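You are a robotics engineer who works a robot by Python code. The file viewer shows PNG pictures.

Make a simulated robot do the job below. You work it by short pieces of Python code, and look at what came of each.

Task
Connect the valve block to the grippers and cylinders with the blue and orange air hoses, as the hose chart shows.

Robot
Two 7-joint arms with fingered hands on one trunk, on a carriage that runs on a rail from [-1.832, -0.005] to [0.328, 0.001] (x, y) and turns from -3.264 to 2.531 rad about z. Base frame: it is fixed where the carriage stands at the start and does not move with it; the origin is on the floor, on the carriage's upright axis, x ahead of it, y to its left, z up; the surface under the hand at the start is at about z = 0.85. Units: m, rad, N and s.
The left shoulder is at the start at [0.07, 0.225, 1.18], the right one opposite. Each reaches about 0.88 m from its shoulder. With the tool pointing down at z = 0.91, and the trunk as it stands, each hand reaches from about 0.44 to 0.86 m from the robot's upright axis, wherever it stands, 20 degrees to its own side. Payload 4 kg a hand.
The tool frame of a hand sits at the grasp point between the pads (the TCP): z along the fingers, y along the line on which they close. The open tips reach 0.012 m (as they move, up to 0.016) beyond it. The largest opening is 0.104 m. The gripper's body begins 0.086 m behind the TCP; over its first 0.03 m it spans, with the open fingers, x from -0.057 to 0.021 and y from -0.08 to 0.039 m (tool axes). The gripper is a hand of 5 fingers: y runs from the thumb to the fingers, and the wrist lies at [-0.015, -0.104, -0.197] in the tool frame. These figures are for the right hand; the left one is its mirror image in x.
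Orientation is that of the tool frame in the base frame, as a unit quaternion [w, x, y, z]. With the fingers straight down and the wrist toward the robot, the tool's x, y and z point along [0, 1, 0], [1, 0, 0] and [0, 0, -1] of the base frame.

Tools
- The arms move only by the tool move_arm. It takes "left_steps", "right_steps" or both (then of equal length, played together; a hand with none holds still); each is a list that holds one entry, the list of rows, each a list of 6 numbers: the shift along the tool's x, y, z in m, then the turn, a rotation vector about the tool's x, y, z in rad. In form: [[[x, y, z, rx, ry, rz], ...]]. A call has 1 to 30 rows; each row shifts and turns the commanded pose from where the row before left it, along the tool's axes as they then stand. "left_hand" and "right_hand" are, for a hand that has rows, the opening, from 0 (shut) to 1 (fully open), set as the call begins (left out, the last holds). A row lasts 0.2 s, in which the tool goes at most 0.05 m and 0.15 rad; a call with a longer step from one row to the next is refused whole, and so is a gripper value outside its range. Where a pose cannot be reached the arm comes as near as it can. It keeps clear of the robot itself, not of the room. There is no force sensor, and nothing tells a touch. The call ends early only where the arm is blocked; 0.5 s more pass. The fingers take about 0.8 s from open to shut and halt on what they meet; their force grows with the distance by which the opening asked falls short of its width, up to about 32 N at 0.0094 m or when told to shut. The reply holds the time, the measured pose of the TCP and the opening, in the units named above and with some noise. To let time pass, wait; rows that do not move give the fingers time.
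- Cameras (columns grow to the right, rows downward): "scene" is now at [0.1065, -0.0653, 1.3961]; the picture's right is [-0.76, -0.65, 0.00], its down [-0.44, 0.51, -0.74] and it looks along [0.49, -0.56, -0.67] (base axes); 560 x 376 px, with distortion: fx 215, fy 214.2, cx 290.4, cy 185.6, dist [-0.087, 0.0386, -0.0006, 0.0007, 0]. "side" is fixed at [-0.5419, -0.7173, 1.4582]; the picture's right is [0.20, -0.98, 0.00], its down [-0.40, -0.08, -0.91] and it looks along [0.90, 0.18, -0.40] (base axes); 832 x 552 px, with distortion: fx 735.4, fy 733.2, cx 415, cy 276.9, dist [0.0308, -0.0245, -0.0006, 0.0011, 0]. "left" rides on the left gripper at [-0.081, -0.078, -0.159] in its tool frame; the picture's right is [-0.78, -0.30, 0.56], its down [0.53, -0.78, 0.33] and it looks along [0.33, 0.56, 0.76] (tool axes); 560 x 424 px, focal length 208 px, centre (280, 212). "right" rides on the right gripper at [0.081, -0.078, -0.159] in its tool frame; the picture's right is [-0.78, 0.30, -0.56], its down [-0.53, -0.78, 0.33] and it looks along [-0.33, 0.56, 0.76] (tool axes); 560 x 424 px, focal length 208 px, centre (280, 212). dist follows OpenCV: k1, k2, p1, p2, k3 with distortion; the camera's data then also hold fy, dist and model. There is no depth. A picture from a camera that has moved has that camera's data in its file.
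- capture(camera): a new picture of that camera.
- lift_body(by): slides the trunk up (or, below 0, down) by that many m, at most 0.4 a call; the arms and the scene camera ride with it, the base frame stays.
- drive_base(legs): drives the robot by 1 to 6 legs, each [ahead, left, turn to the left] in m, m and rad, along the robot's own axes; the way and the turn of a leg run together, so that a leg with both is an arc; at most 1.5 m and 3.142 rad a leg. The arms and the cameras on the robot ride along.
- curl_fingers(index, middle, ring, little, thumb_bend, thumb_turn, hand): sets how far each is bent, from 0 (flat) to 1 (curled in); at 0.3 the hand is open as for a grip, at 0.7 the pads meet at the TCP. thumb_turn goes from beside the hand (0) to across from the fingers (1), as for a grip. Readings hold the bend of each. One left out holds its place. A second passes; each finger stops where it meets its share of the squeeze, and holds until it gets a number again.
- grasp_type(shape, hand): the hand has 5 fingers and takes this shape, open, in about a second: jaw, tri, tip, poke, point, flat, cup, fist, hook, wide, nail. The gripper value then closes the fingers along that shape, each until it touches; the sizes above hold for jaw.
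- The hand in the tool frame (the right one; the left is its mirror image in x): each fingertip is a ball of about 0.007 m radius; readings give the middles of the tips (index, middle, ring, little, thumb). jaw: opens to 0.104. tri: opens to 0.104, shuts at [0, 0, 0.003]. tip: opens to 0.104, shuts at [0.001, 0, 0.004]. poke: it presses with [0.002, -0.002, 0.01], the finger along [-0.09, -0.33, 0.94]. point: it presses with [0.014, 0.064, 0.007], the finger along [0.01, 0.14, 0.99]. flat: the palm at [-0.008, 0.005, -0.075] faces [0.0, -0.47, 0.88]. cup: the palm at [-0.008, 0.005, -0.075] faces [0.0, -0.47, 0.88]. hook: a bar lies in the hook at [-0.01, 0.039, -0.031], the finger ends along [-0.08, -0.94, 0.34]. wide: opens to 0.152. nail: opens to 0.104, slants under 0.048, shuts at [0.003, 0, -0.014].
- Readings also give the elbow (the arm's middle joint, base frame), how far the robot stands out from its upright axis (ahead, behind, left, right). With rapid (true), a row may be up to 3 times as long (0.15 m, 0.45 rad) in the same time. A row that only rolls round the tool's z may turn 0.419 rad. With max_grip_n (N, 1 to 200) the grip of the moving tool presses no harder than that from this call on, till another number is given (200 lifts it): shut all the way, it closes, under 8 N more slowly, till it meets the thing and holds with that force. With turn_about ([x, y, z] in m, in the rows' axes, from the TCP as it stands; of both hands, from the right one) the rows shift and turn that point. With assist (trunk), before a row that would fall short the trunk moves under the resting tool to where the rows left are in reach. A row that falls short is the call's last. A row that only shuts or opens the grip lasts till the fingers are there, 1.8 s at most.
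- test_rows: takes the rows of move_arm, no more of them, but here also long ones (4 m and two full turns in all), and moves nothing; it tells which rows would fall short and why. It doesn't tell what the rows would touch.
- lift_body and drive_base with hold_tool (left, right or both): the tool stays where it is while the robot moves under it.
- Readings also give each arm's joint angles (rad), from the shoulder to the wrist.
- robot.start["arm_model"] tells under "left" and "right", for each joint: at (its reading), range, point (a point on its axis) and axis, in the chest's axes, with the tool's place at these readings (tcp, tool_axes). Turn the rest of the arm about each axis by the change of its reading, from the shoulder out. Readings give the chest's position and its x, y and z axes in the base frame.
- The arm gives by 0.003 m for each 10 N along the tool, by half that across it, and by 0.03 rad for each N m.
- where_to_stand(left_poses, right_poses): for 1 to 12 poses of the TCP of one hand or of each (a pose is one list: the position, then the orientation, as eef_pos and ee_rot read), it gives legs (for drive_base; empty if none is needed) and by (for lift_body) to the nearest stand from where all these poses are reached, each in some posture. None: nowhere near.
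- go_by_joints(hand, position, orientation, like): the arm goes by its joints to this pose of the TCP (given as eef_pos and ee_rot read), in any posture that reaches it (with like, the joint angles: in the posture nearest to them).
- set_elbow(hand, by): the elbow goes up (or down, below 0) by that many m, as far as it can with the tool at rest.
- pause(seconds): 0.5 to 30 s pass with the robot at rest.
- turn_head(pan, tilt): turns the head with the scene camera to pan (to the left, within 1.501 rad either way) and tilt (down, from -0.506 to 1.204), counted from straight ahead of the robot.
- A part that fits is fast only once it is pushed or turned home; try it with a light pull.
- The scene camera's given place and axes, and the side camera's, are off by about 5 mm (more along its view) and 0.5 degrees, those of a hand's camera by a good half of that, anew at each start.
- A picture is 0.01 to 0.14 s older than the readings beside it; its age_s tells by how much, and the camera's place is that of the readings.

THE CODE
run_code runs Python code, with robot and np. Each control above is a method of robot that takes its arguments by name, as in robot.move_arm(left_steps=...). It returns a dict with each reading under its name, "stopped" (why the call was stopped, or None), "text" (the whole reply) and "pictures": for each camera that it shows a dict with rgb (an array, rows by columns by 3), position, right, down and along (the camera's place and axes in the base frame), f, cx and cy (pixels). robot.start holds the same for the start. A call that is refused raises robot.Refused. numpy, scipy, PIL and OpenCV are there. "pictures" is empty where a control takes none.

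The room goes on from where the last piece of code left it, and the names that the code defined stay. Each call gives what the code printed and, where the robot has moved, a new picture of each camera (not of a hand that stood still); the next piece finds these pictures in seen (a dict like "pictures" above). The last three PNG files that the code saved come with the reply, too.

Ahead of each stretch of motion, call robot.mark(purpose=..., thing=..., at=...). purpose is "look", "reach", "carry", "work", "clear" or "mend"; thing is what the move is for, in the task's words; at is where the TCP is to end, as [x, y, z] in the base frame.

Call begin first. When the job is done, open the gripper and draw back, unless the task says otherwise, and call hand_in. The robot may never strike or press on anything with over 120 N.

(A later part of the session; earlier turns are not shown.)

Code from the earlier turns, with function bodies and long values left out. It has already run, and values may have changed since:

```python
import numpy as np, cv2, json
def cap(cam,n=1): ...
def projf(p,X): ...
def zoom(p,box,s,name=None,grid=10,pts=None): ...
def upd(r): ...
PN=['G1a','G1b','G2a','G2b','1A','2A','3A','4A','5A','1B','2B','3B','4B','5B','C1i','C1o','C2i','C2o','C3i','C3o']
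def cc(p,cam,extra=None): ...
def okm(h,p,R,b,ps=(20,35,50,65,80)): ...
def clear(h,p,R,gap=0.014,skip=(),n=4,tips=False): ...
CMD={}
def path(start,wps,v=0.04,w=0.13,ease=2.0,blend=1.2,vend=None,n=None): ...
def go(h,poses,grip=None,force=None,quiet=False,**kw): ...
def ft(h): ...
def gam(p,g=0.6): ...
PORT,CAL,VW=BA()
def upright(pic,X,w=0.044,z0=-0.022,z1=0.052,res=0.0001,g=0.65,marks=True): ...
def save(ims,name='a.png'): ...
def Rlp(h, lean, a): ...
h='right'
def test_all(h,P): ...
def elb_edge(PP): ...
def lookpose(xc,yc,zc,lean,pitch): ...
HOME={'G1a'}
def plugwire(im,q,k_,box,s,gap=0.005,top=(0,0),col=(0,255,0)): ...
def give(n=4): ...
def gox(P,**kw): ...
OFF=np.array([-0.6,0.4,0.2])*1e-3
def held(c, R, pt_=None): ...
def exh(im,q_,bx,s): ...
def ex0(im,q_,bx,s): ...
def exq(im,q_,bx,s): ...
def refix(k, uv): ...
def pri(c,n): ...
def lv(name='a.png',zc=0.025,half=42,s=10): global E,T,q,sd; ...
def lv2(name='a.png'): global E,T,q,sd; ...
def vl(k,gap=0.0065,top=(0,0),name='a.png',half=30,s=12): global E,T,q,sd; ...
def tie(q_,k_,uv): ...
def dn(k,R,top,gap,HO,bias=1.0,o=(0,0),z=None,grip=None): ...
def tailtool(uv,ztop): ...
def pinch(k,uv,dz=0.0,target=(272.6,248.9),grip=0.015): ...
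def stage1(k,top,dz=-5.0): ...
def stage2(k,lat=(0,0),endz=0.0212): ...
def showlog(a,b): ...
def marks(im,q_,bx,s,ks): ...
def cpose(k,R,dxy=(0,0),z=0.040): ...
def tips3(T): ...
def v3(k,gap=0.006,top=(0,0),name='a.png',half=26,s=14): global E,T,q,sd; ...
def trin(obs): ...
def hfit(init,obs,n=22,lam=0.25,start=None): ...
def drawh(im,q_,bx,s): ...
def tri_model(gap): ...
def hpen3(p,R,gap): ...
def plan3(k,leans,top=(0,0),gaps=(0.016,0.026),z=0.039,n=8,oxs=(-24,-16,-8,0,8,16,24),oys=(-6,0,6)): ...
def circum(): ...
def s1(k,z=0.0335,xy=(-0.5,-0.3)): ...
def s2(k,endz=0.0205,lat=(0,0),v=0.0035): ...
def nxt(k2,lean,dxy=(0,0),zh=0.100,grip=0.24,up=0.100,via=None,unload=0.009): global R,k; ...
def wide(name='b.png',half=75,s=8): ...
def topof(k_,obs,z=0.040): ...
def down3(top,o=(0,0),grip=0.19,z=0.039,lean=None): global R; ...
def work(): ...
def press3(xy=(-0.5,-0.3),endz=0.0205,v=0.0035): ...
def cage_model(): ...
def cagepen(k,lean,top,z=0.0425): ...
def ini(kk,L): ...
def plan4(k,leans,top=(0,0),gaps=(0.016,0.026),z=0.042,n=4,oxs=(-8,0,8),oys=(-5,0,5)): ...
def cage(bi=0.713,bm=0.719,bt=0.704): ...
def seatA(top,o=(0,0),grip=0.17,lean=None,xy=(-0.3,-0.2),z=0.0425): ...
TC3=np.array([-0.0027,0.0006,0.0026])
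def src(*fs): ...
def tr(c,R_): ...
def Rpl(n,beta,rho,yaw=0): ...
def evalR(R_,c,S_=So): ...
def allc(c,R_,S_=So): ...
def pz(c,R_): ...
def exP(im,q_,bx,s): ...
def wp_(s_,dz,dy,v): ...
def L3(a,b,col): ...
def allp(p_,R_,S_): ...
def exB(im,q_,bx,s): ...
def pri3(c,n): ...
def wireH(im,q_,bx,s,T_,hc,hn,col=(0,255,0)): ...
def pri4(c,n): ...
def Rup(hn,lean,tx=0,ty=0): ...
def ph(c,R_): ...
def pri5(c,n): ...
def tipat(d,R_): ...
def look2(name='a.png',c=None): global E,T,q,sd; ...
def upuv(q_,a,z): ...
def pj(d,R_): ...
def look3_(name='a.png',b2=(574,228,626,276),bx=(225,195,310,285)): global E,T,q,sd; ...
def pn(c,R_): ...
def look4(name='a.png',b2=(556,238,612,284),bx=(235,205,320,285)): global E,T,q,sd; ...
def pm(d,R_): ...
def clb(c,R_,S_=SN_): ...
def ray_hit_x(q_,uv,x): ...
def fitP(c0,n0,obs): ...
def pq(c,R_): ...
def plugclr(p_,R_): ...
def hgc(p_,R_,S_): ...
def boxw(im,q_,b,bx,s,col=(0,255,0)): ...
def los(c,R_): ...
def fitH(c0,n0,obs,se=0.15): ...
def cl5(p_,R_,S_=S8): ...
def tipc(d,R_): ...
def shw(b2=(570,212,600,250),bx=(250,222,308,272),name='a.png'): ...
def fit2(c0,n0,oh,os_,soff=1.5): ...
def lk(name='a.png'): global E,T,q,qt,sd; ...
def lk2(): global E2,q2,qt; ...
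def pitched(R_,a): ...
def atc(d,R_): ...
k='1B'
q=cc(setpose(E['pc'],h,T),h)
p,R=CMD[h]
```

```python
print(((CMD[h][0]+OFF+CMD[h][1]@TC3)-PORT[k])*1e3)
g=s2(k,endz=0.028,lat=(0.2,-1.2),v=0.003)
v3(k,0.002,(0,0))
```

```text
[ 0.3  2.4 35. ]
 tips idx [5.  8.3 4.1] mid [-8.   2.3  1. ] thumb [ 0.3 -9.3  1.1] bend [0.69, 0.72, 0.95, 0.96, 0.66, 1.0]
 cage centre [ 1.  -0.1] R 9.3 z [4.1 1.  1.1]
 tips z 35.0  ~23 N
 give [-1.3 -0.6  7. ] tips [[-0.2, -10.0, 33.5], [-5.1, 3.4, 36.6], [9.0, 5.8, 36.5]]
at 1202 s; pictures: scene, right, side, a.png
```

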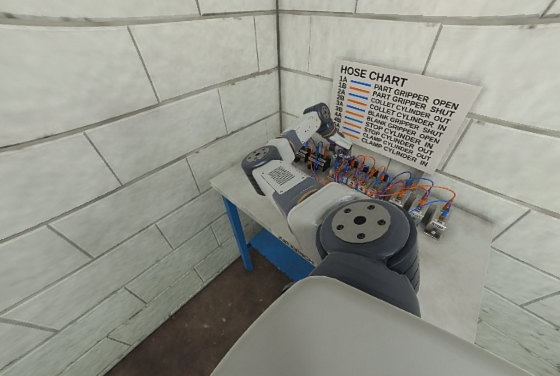

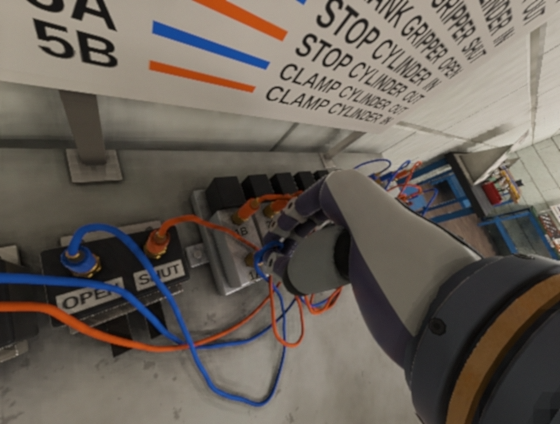

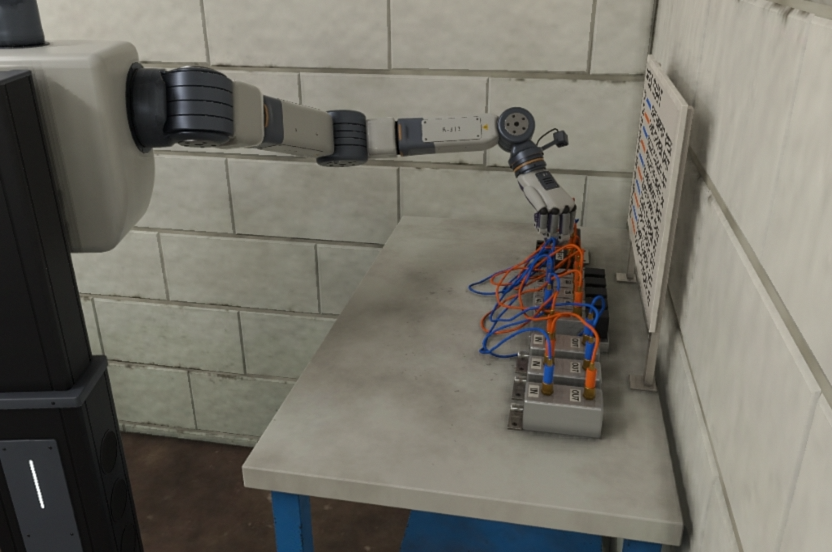

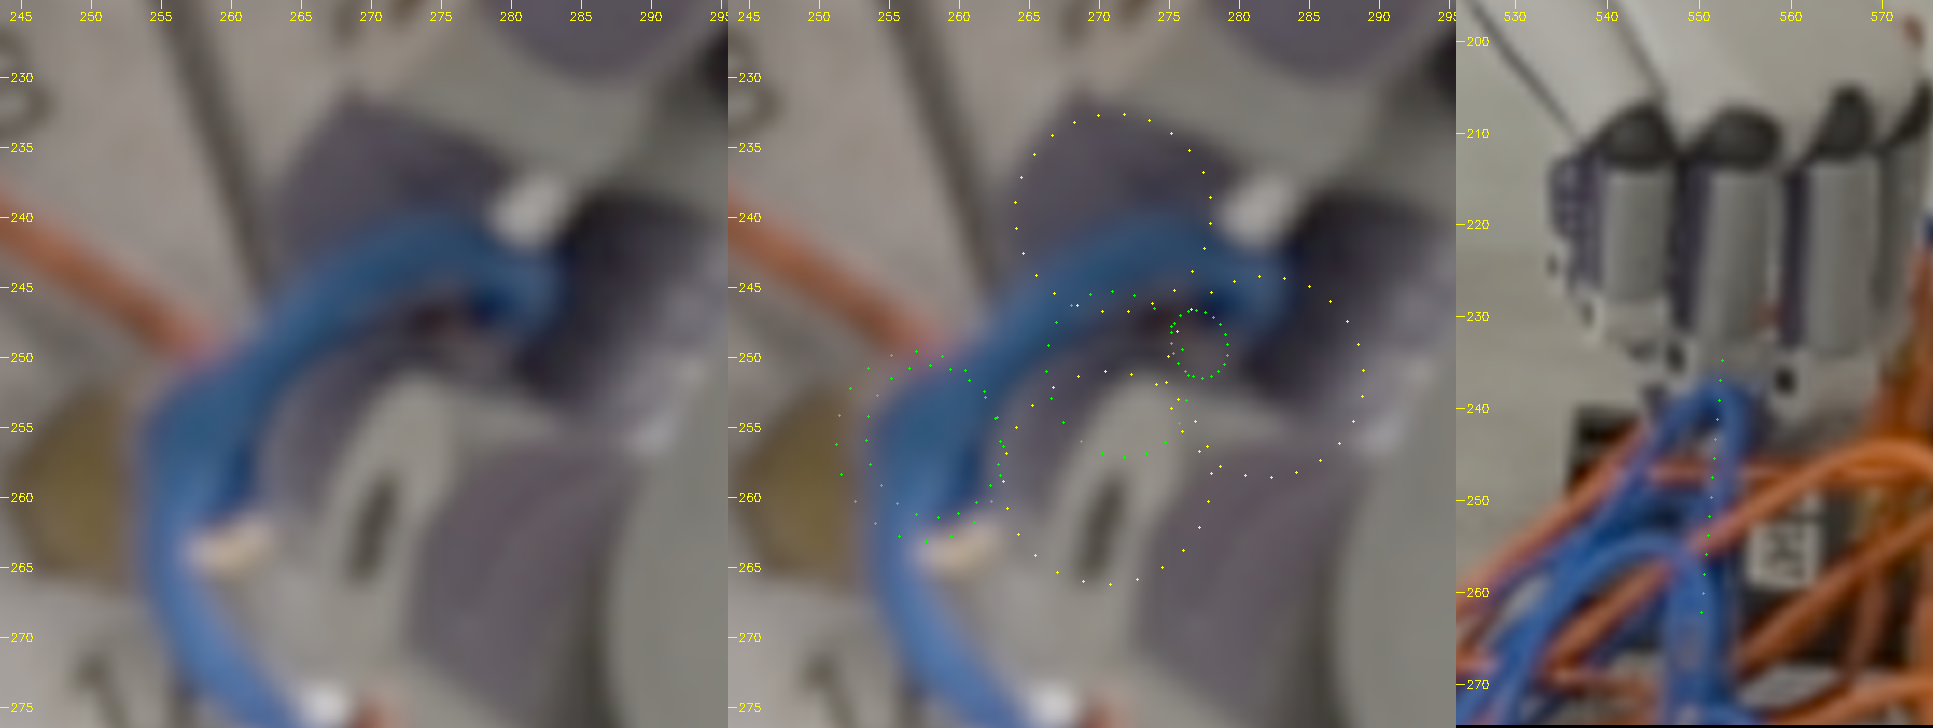

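```python
g=s2(k,endz=0.0215,lat=(-0.3,0.2),v=0.003)
r=upd(robot.pause(seconds=0.5)); ft(h); circum()
v3(k,0.0,(0,0))
```

```text
tips idx [6.3 6.5 4.1] mid [-11.6   3.8   0.5] thumb [-2.1 -8.   2.9] bend [0.69, 0.72, 0.95, 0.96, 0.69, 1.0]
 cage centre [-2.1  1.7] R 9.7 z [4.1 0.5 2.9]
 tips z 31.0  ~32 N
 tips idx [6.  6.8 4.3] mid [-10.3   4.   -0.6] thumb [-0.9 -9.2  3.3] bend [0.69, 0.72, 0.95, 0.96, 0.69, 1.0]
 cage centre [-1.3  0.5] R 9.7 z [ 4.3 -0.6  3.3]
 give [-0.8 -0.   9.8] tips [[1.6, -9.1, 29.6], [-8.0, 4.4, 34.5], [8.0, 7.1, 30.6]]
at 1204 s; pictures: scene, side, a.png
```

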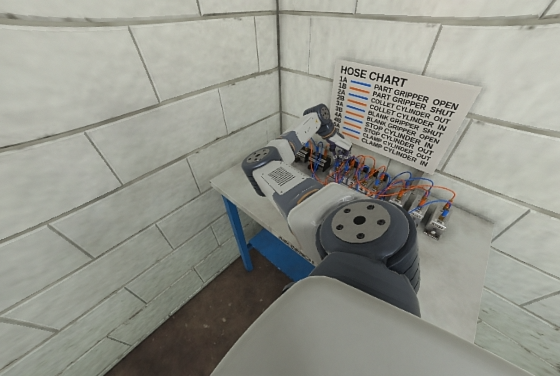

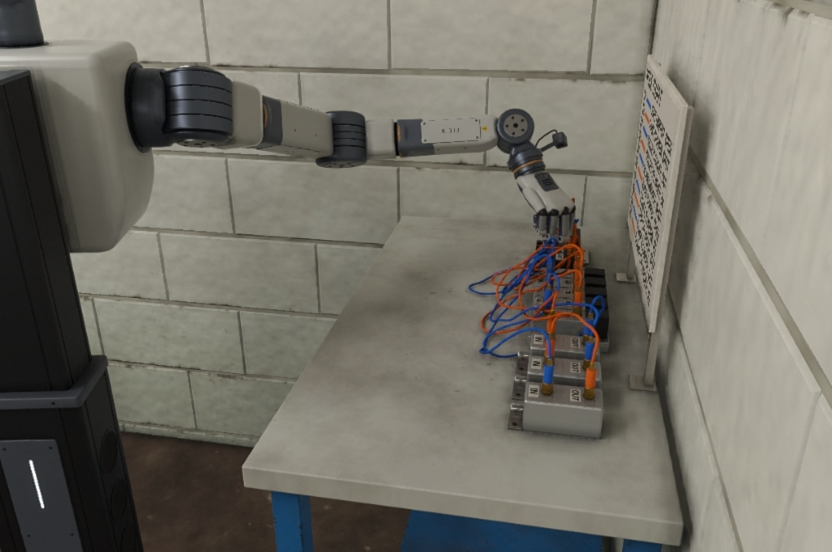

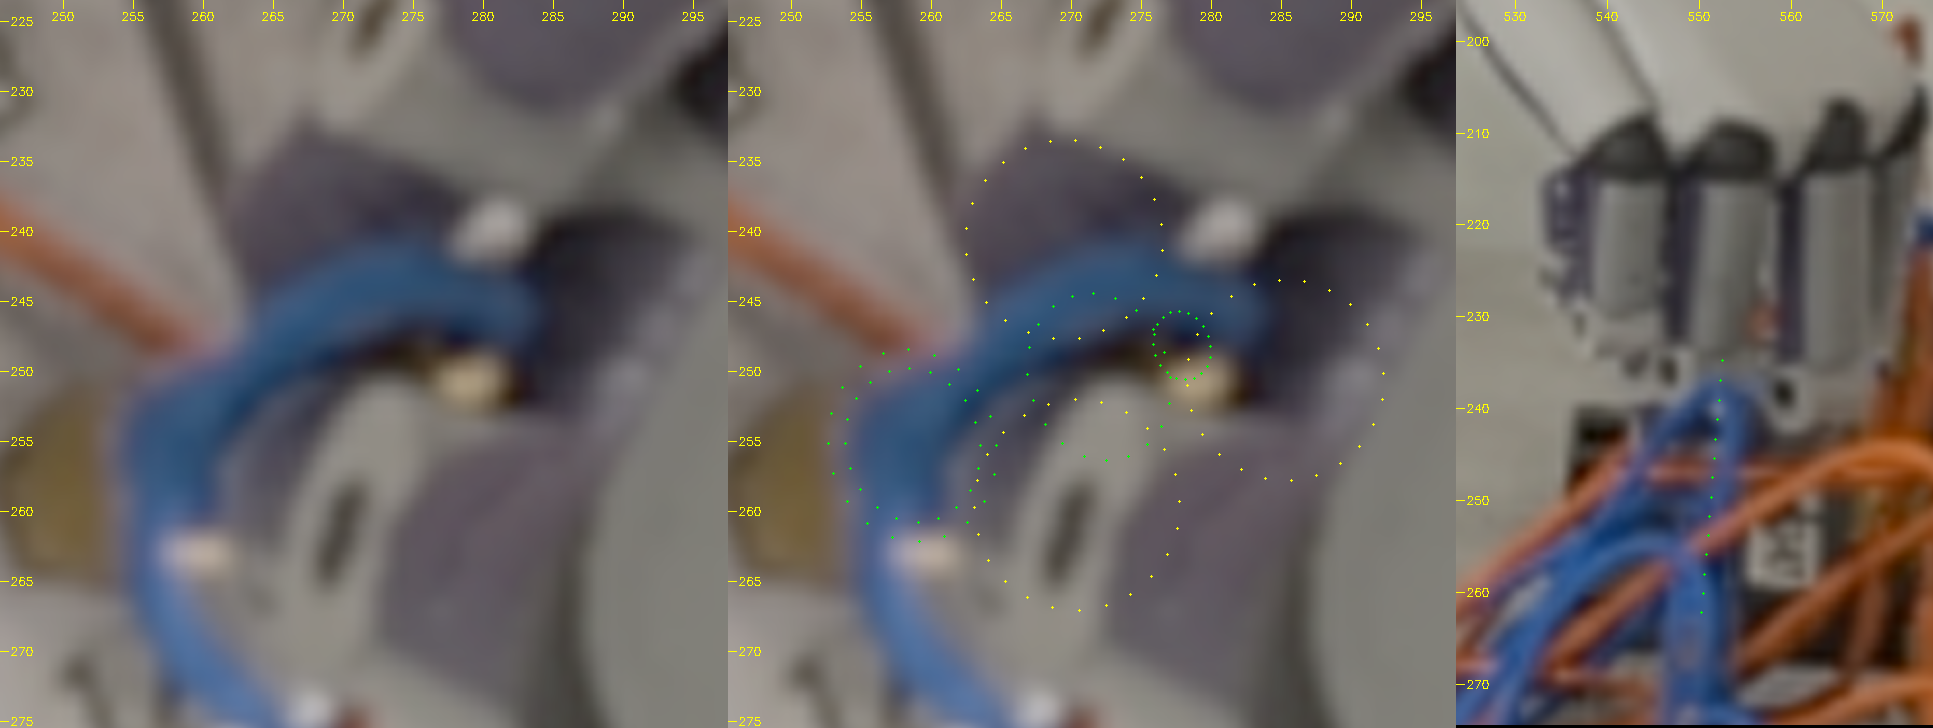

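```python
p,R=CMD[h]
go(h,path(CMD[h],[(p+[0,0,-0.0022],R,0.002)],ease=1),quiet=True); ft(h); circum(); g=give(0)[0]; print(g, 'tips z',19.3+g[2],'N',g[2]/0.3)
v3(k,0.0,(0,0))
```

```text
tips idx [4.2 7.9 3.1] mid [-10.3   2.3   0.1] thumb [ -2.1 -10.1   2.5] bend [0.7, 0.72, 0.95, 0.96, 0.69, 1.0]
 cage centre [-0.9 -0.4] R 9.8 z [3.1 0.1 2.5]
[-1.6411 -1.4476 11.8402] tips z 31.140233635006723 N 39.46744545002242
 give [-1.6 -1.4 11.8] tips [[-0.9, -9.4, 30.6], [-7.2, 4.8, 33.6], [7.4, 7.8, 31.2]]
at 1205 s; pictures: scene, side, a.png
```

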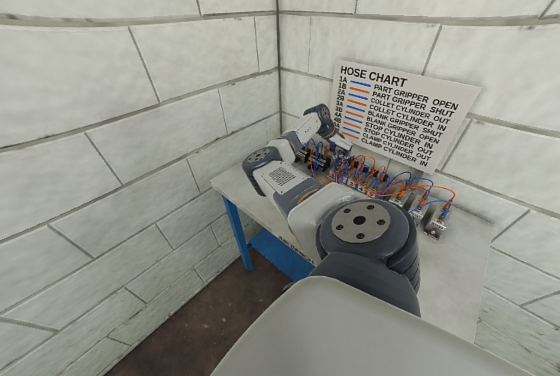

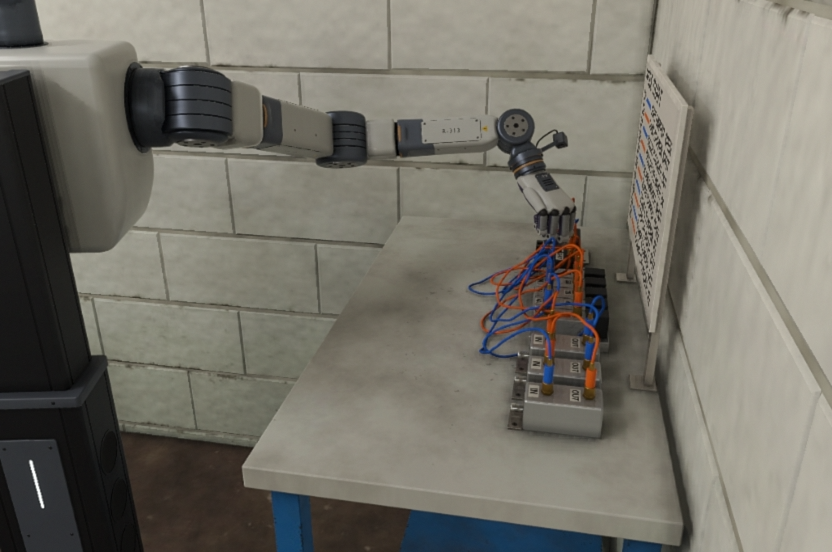

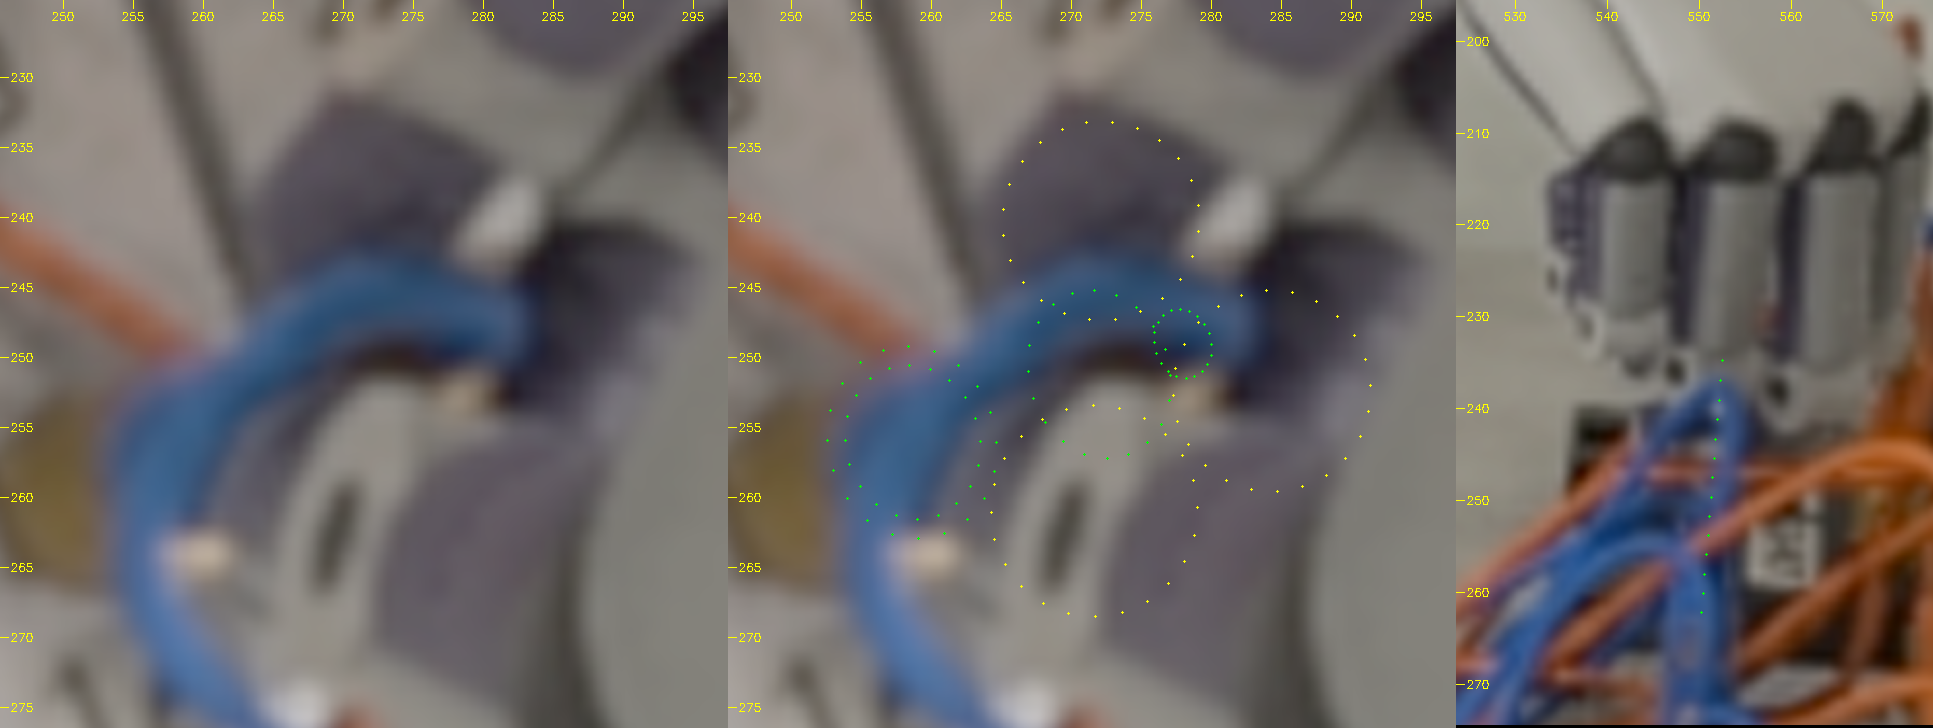

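```python
HOME.add('1A') if isinstance(HOME,set) else HOME.append('1A')
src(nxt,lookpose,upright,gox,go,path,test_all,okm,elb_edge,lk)
print({kk:np.round(v,4).tolist() for kk,v in PORT.items()})
```

```text
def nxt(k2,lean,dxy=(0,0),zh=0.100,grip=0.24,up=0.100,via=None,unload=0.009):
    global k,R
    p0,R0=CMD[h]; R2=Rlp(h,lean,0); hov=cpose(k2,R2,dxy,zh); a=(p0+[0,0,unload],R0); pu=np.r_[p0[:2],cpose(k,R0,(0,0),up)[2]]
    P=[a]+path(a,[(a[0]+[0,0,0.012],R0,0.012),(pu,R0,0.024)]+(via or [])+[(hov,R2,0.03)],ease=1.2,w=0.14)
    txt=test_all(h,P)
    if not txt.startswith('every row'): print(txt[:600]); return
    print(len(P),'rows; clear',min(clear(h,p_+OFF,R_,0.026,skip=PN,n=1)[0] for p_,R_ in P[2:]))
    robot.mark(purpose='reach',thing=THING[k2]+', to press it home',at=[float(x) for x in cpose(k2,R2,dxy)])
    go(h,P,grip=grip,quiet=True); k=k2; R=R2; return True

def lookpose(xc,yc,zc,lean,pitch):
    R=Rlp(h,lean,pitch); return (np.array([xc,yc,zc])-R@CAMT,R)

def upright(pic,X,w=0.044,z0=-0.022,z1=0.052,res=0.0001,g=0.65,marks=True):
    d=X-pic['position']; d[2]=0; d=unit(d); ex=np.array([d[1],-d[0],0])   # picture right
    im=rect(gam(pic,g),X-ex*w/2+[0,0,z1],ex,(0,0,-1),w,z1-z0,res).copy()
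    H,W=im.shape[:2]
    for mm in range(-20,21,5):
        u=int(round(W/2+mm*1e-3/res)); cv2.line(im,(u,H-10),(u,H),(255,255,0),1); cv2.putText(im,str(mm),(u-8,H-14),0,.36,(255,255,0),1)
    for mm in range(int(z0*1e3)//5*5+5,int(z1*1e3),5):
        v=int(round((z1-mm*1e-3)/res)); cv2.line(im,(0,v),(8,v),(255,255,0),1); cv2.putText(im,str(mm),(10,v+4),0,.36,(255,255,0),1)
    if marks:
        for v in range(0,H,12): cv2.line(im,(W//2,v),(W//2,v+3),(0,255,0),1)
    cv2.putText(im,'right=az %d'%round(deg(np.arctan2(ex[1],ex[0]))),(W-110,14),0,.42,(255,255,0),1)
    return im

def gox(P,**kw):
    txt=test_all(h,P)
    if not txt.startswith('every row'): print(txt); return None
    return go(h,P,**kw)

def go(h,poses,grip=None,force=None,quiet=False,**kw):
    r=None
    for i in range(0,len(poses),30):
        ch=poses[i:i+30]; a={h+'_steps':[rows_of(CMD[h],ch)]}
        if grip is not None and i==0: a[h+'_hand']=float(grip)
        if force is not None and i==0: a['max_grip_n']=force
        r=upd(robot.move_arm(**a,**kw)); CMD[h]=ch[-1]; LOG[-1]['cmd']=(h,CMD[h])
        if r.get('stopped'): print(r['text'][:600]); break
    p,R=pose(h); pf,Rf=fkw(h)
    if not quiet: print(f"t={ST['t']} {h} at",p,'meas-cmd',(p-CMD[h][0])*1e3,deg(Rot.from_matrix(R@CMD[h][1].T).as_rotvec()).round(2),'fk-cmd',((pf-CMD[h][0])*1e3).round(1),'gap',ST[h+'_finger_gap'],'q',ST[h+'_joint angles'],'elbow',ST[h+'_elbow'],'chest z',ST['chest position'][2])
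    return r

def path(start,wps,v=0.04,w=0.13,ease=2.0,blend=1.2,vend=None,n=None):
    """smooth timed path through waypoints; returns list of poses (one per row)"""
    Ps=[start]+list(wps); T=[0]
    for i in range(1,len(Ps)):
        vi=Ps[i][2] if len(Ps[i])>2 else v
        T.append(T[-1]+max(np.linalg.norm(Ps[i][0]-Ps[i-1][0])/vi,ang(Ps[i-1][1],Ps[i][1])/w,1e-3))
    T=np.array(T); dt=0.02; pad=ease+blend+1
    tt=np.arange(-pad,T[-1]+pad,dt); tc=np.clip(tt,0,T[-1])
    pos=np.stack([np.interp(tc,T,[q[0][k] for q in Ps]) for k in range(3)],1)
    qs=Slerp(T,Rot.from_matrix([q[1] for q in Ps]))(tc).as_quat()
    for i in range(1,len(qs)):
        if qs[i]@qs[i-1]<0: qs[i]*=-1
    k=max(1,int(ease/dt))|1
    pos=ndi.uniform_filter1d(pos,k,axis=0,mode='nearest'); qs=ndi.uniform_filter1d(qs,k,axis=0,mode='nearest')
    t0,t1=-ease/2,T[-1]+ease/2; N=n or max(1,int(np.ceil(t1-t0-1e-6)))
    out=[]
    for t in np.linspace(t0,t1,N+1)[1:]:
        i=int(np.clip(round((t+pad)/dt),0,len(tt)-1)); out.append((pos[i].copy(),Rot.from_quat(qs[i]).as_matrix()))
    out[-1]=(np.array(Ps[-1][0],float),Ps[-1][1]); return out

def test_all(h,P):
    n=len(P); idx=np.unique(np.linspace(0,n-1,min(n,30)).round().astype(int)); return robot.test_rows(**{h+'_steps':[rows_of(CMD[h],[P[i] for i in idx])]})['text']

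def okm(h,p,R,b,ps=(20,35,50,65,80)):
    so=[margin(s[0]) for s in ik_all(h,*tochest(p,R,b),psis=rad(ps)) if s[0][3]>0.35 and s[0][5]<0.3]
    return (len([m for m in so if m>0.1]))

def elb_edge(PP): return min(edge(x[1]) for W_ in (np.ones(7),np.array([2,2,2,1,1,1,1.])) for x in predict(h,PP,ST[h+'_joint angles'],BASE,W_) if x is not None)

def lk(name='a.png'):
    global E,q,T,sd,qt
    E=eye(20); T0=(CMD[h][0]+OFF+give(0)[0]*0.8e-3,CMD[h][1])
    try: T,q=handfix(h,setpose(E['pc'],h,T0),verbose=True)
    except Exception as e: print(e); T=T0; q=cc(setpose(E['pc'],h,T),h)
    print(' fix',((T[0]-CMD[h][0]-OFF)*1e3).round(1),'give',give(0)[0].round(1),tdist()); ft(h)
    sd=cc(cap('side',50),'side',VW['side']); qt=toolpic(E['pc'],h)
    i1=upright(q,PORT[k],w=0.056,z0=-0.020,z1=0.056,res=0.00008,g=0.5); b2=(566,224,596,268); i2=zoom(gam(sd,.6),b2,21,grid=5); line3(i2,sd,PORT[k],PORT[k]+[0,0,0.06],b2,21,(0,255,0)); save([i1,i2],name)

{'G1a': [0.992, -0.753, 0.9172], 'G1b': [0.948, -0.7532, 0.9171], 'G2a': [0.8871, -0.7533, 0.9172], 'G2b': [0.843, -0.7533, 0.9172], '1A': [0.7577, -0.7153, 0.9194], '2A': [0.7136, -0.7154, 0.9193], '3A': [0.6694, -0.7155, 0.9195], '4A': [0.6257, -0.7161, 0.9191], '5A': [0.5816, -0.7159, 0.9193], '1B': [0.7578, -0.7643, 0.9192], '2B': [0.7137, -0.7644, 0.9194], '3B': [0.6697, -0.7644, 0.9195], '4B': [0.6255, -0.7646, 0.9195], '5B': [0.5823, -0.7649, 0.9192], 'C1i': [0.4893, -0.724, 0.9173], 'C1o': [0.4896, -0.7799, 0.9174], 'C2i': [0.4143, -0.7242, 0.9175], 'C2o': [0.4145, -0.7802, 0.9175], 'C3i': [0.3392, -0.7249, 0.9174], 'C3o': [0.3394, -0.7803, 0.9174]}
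at 1205 s; pictures: none, as the robot has not moved
```

```python
p,R=CMD[h]; pu=np.r_[p[:2],cpose(k,R,(0,0),0.095)[2]]
robot.mark(purpose='clear',thing='blue hose plug at valve port 1A',at=[float(x) for x in pu])
go(h,path(CMD[h],[(p+[-0.0005,-0.0005,0.012],R,0.006)],ease=0.6),quiet=True); ft(h); circum(); print(give(0)[0])
p1=CMD[h][0]
go(h,[(p1,R)]+path((p1,R),[(p1+[0,0,0.012],R,0.010),(pu,R,0.022)],ease=1.2),grip=0.21,quiet=True); ft(h); print(give(0)[0])
v3(k,0.0,(0,0))
```

```text
tips idx [6.  6.6 4.2] mid [-9.9  5.6  2.6] thumb [-0.4 -8.4  4.2] bend [0.69, 0.71, 0.95, 0.96, 0.7, 1.0]
 cage centre [-1.6  1. ] R 9.5 z [4.2 2.6 4.2]
[0.5455 0.5987 2.9381]
 tips idx [ 7.7 17.4  4.5] mid [-9.2 17.8  3.5] thumb [ -0.4 -18.9   2.3] bend [0.62, 0.62, 0.95, 0.96, 0.61, 1.0]
[ 0.6563 -0.5976 -0.2637]
 give [ 0.7 -0.6 -0.3] tips [[-4.0, -18.1, 93.0], [-16.2, -6.5, 94.0], [15.9, 13.3, 95.2]]
at 1209 s; pictures: scene, right, side, a.png
```

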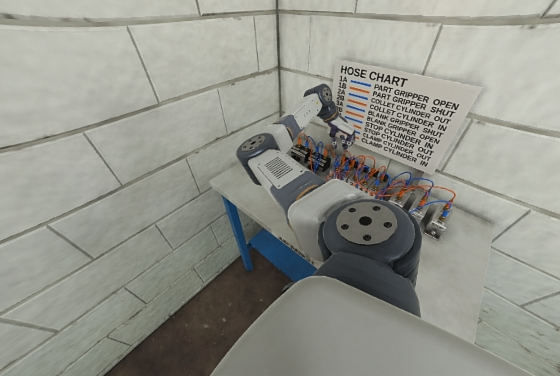

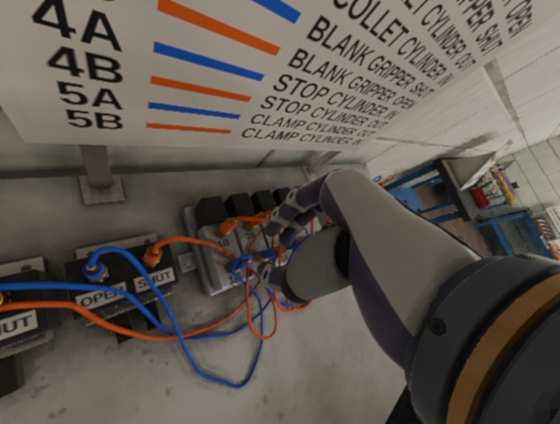

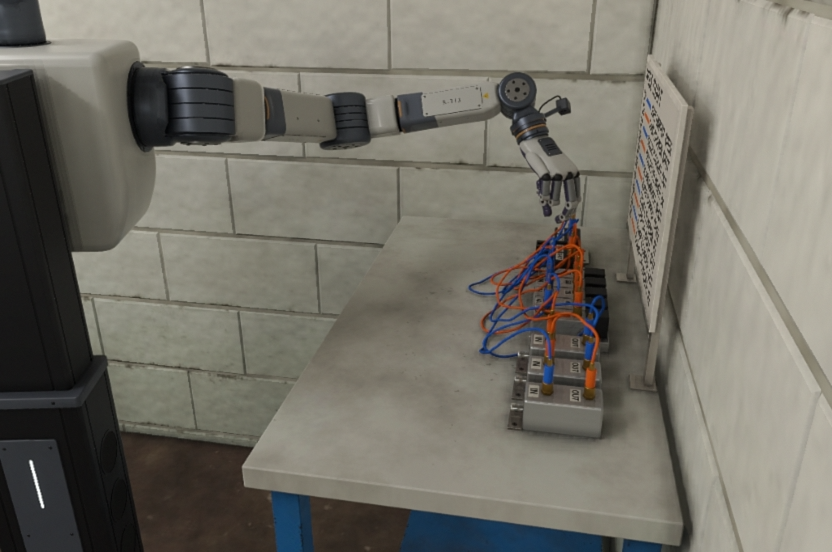

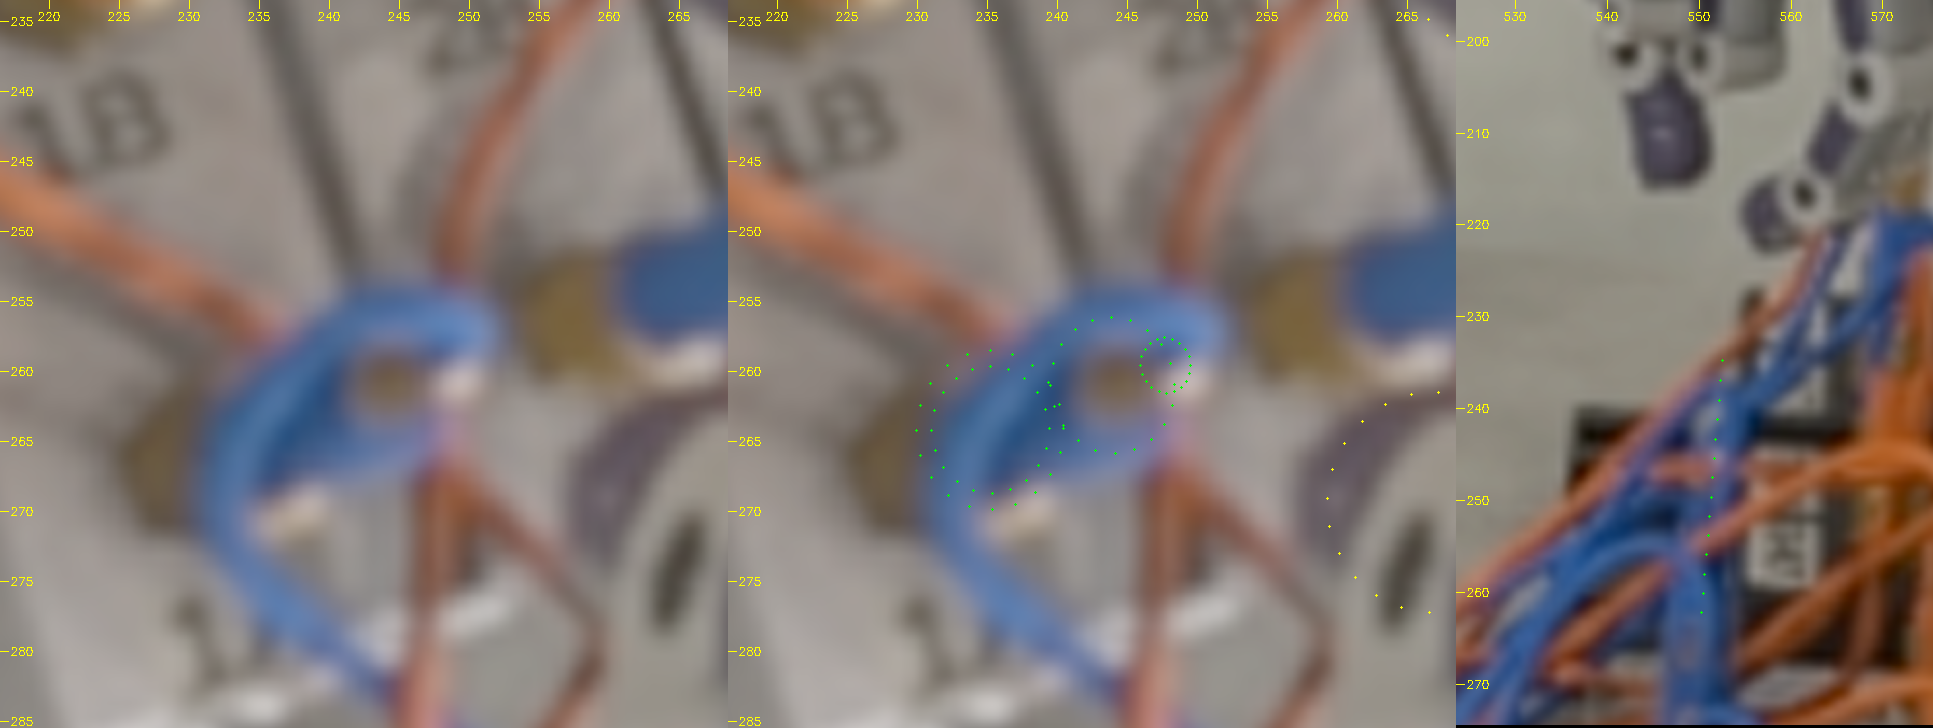

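```python
sd=cc(cap('side',60),'side',VW['side'])
ims=[]
for kk in ['C3i','C3o','C2i','C2o','C1i','C1o']:
    ims.append(upright(sd,PORT[kk],w=0.034,z0=-0.022,z1=0.050,res=0.00011,g=0.6))
save(ims,'b.png')
ims=[]
for kk in ['1B','1A','G2b','G2a']:
    uv=projf(q,PORT[kk]+[0,0,0.02])[0]; bx=(int(uv[0]-20),int(uv[1]-20),int(uv[0]+20),int(uv[1]+20)); im=zoom(gam(q,.55),bx,11,grid=10).copy(); plugwire(im,q,kk,bx,11,gap=0.0); ims.append(im)
save(ims,'c.png')
```

```text
at 1209 s; pictures: b.png, c.png
```

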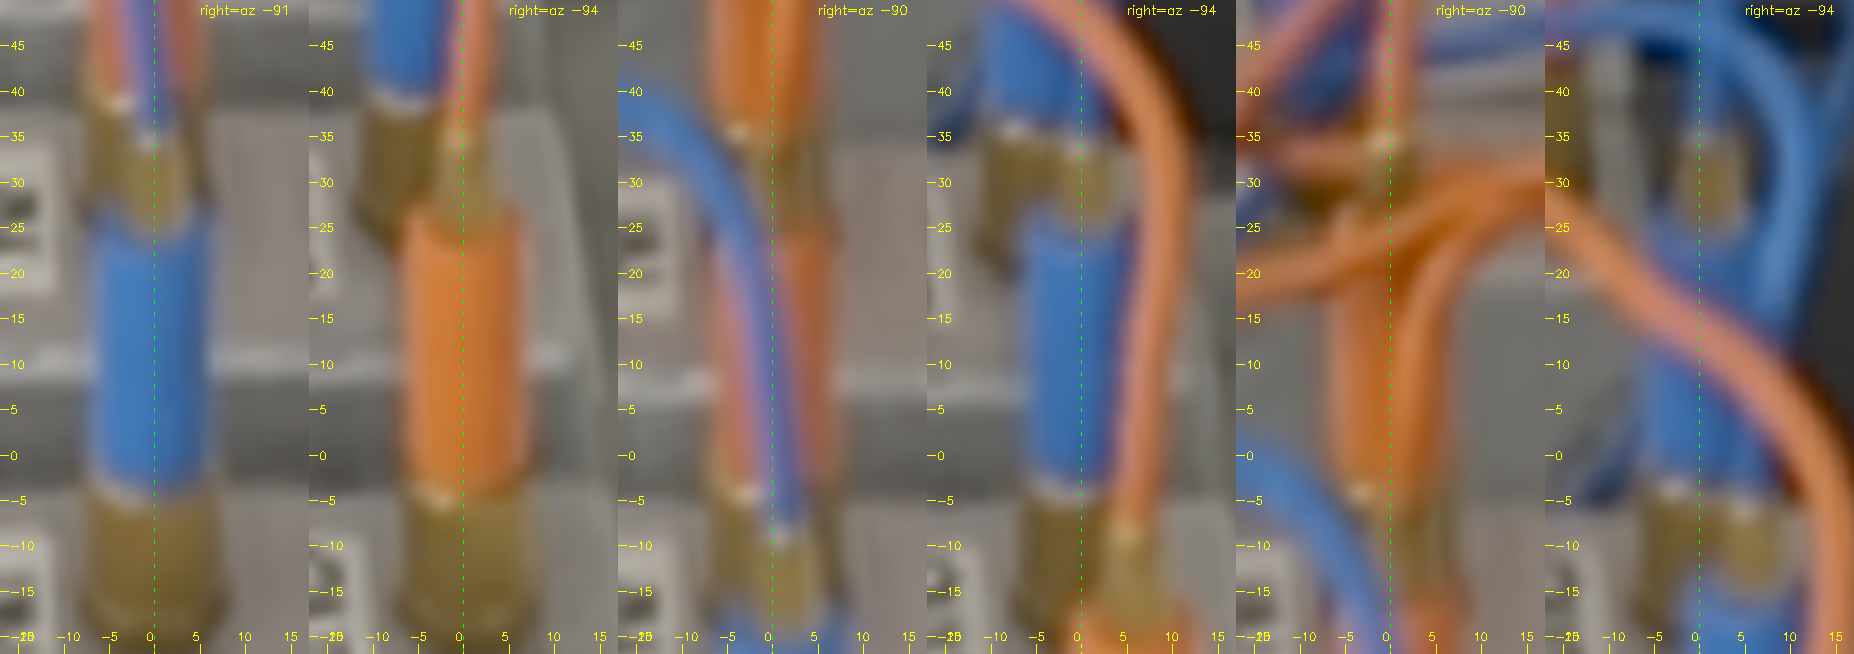

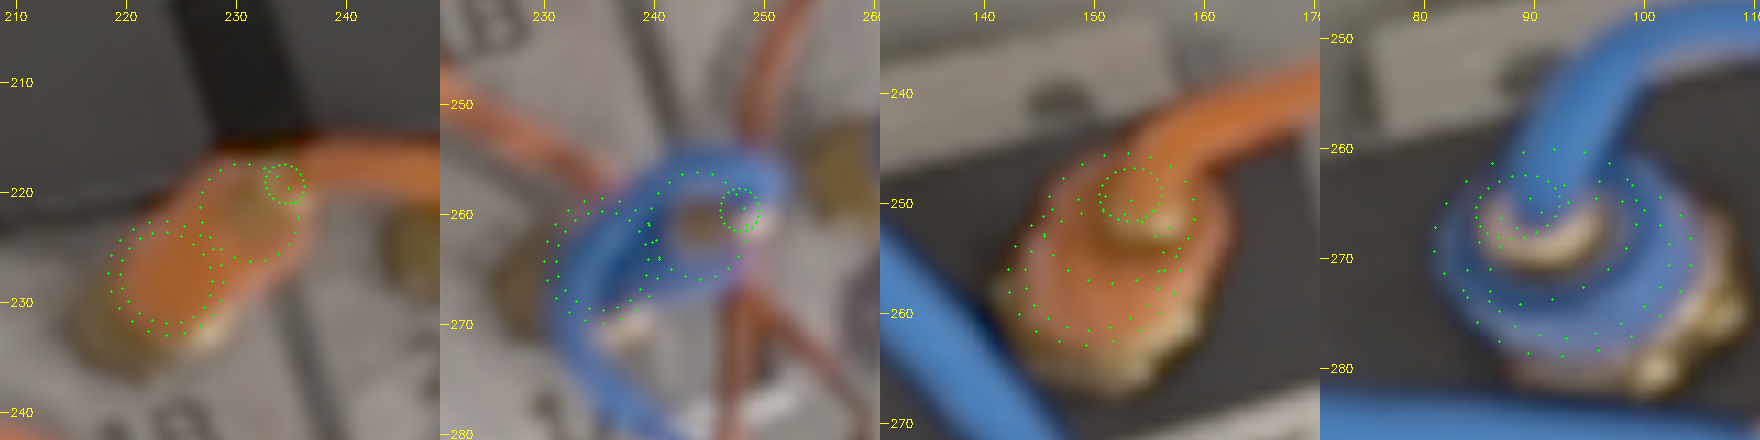

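```python
ims=[]
for kk in ['5A','5B','4A','4B','3A','3B']:
    ims.append(upright(sd,PORT[kk],w=0.034,z0=-0.022,z1=0.050,res=0.00011,g=0.6))
save(ims,'b.png')
bx=(520,225,610,335); im=zoom(gam(sd,.6),bx,10,grid=10).copy()
for kk in ['5A','5B','4A']: plugwire(im,sd,kk,bx,10,gap=0.0)
save([zoom(gam(sd,.6),bx,10,grid=10),im],'c.png')
```

```text
at 1209 s; pictures: b.png, c.png
```

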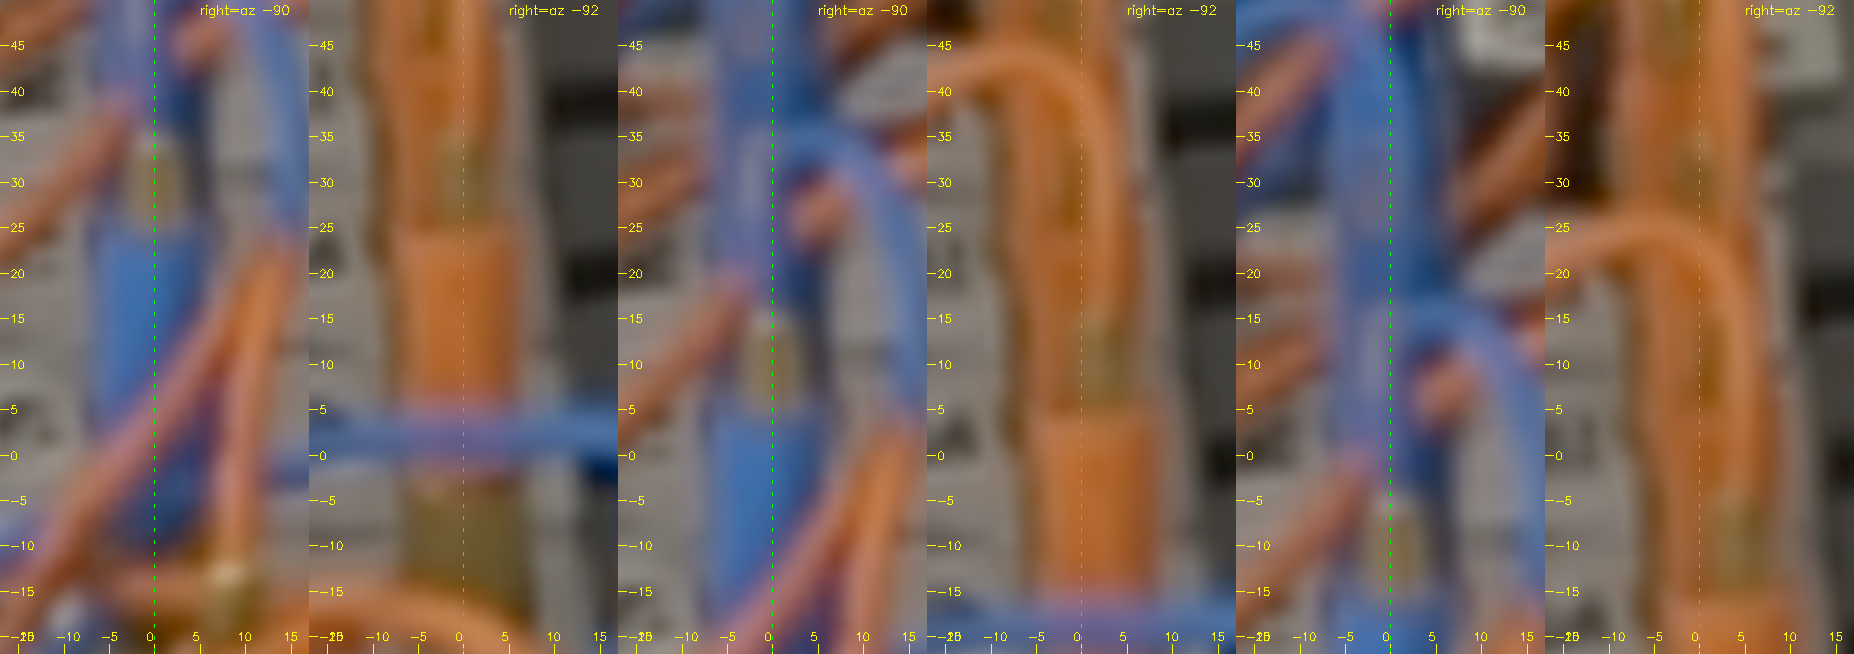

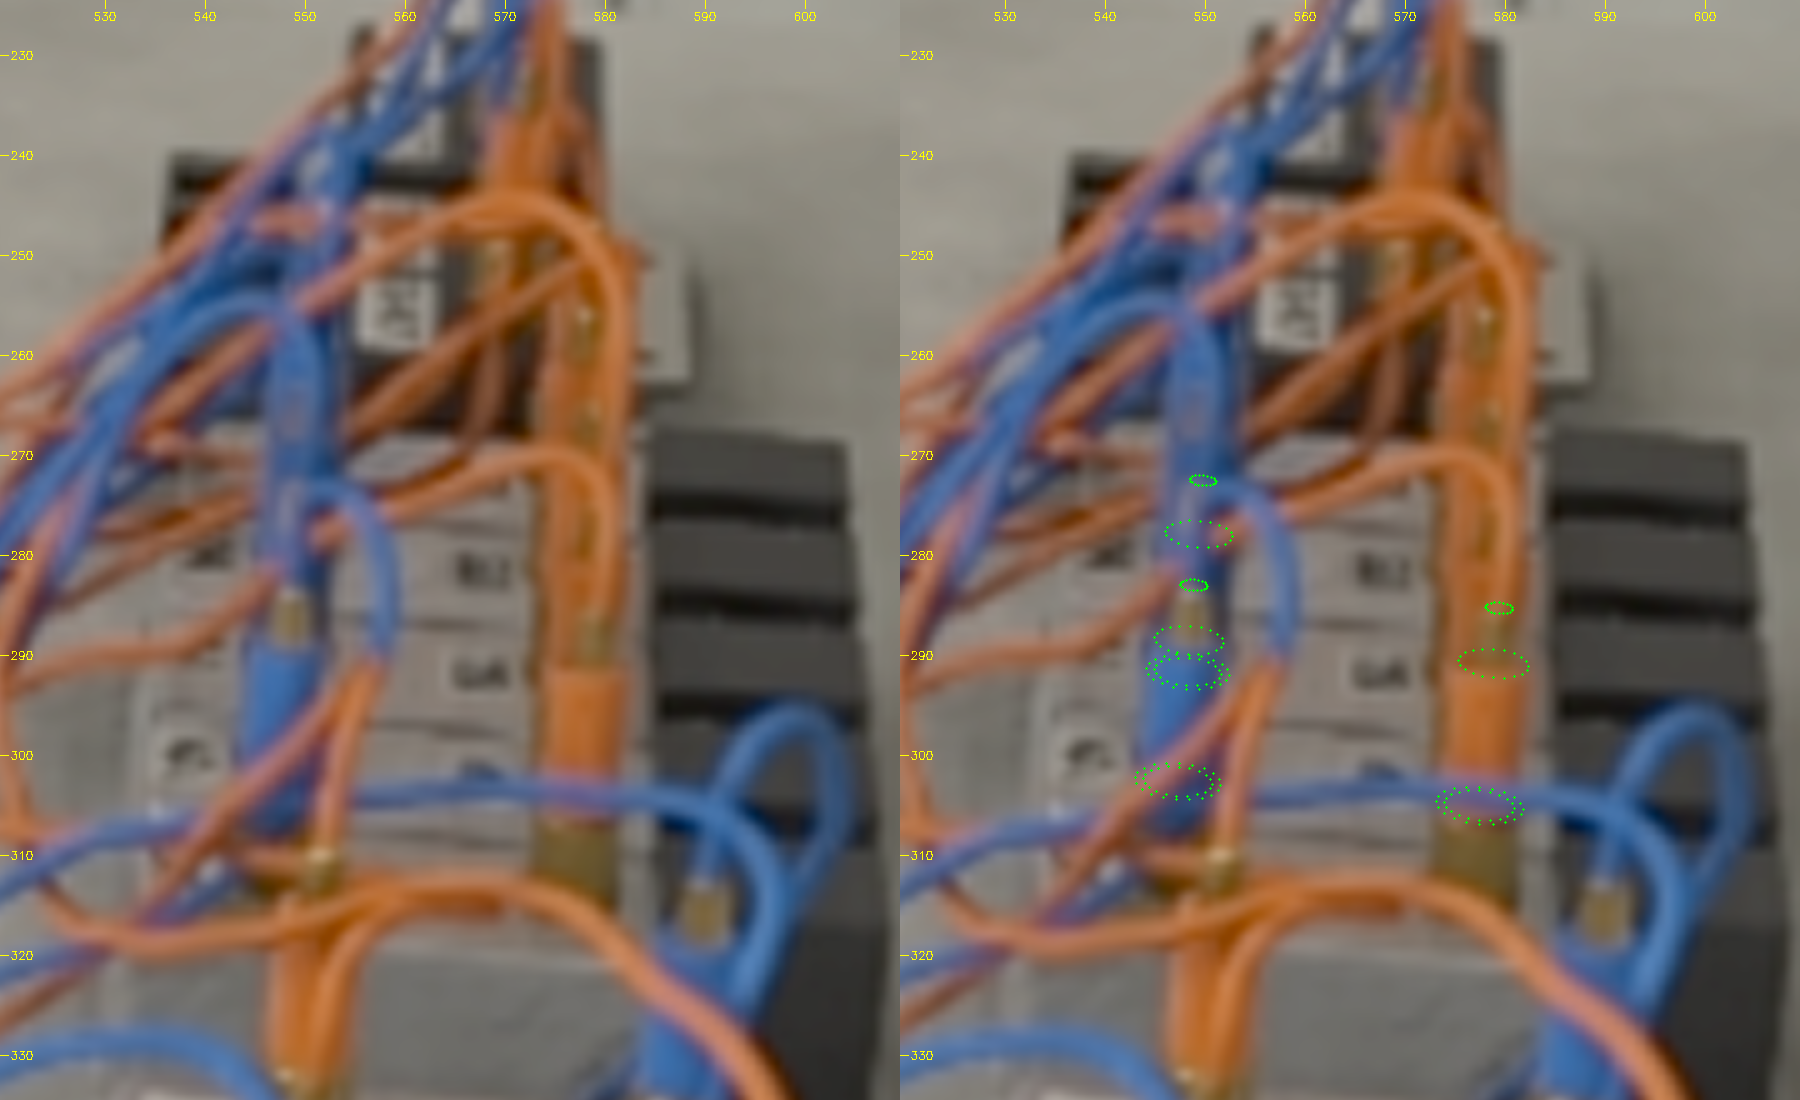

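```python
p,R=CMD[h]
R2=Rlp(h,-15,10); pe=np.array([0.70,-0.50,1.10])
P=path(CMD[h],[(p+[0,0.02,0.04],R,0.025),(pe,R2,0.04)],ease=1.6,w=0.13)
print(len(P),test_all(h,P)[:300], 'elbow edge',elb_edge(P), 'clear',min(clear(h,p_+OFF,R_,0.104,skip=PN,n=1)[0] for p_,R_ in P[1:]))
```

```text
9 every row is in reach
right fingertips at the last pose, as now bent (base frame): [[0.702, -0.52, 1.095], [0.686, -0.515, 1.098], [0.687, -0.49, 1.16], [0.677, -0.486, 1.168], [0.704, -0.482, 1.097]] elbow edge 0.19104825151209412 clear (0.0956, 'chart', 'index')
at 1209 s; pictures: scene, side
```

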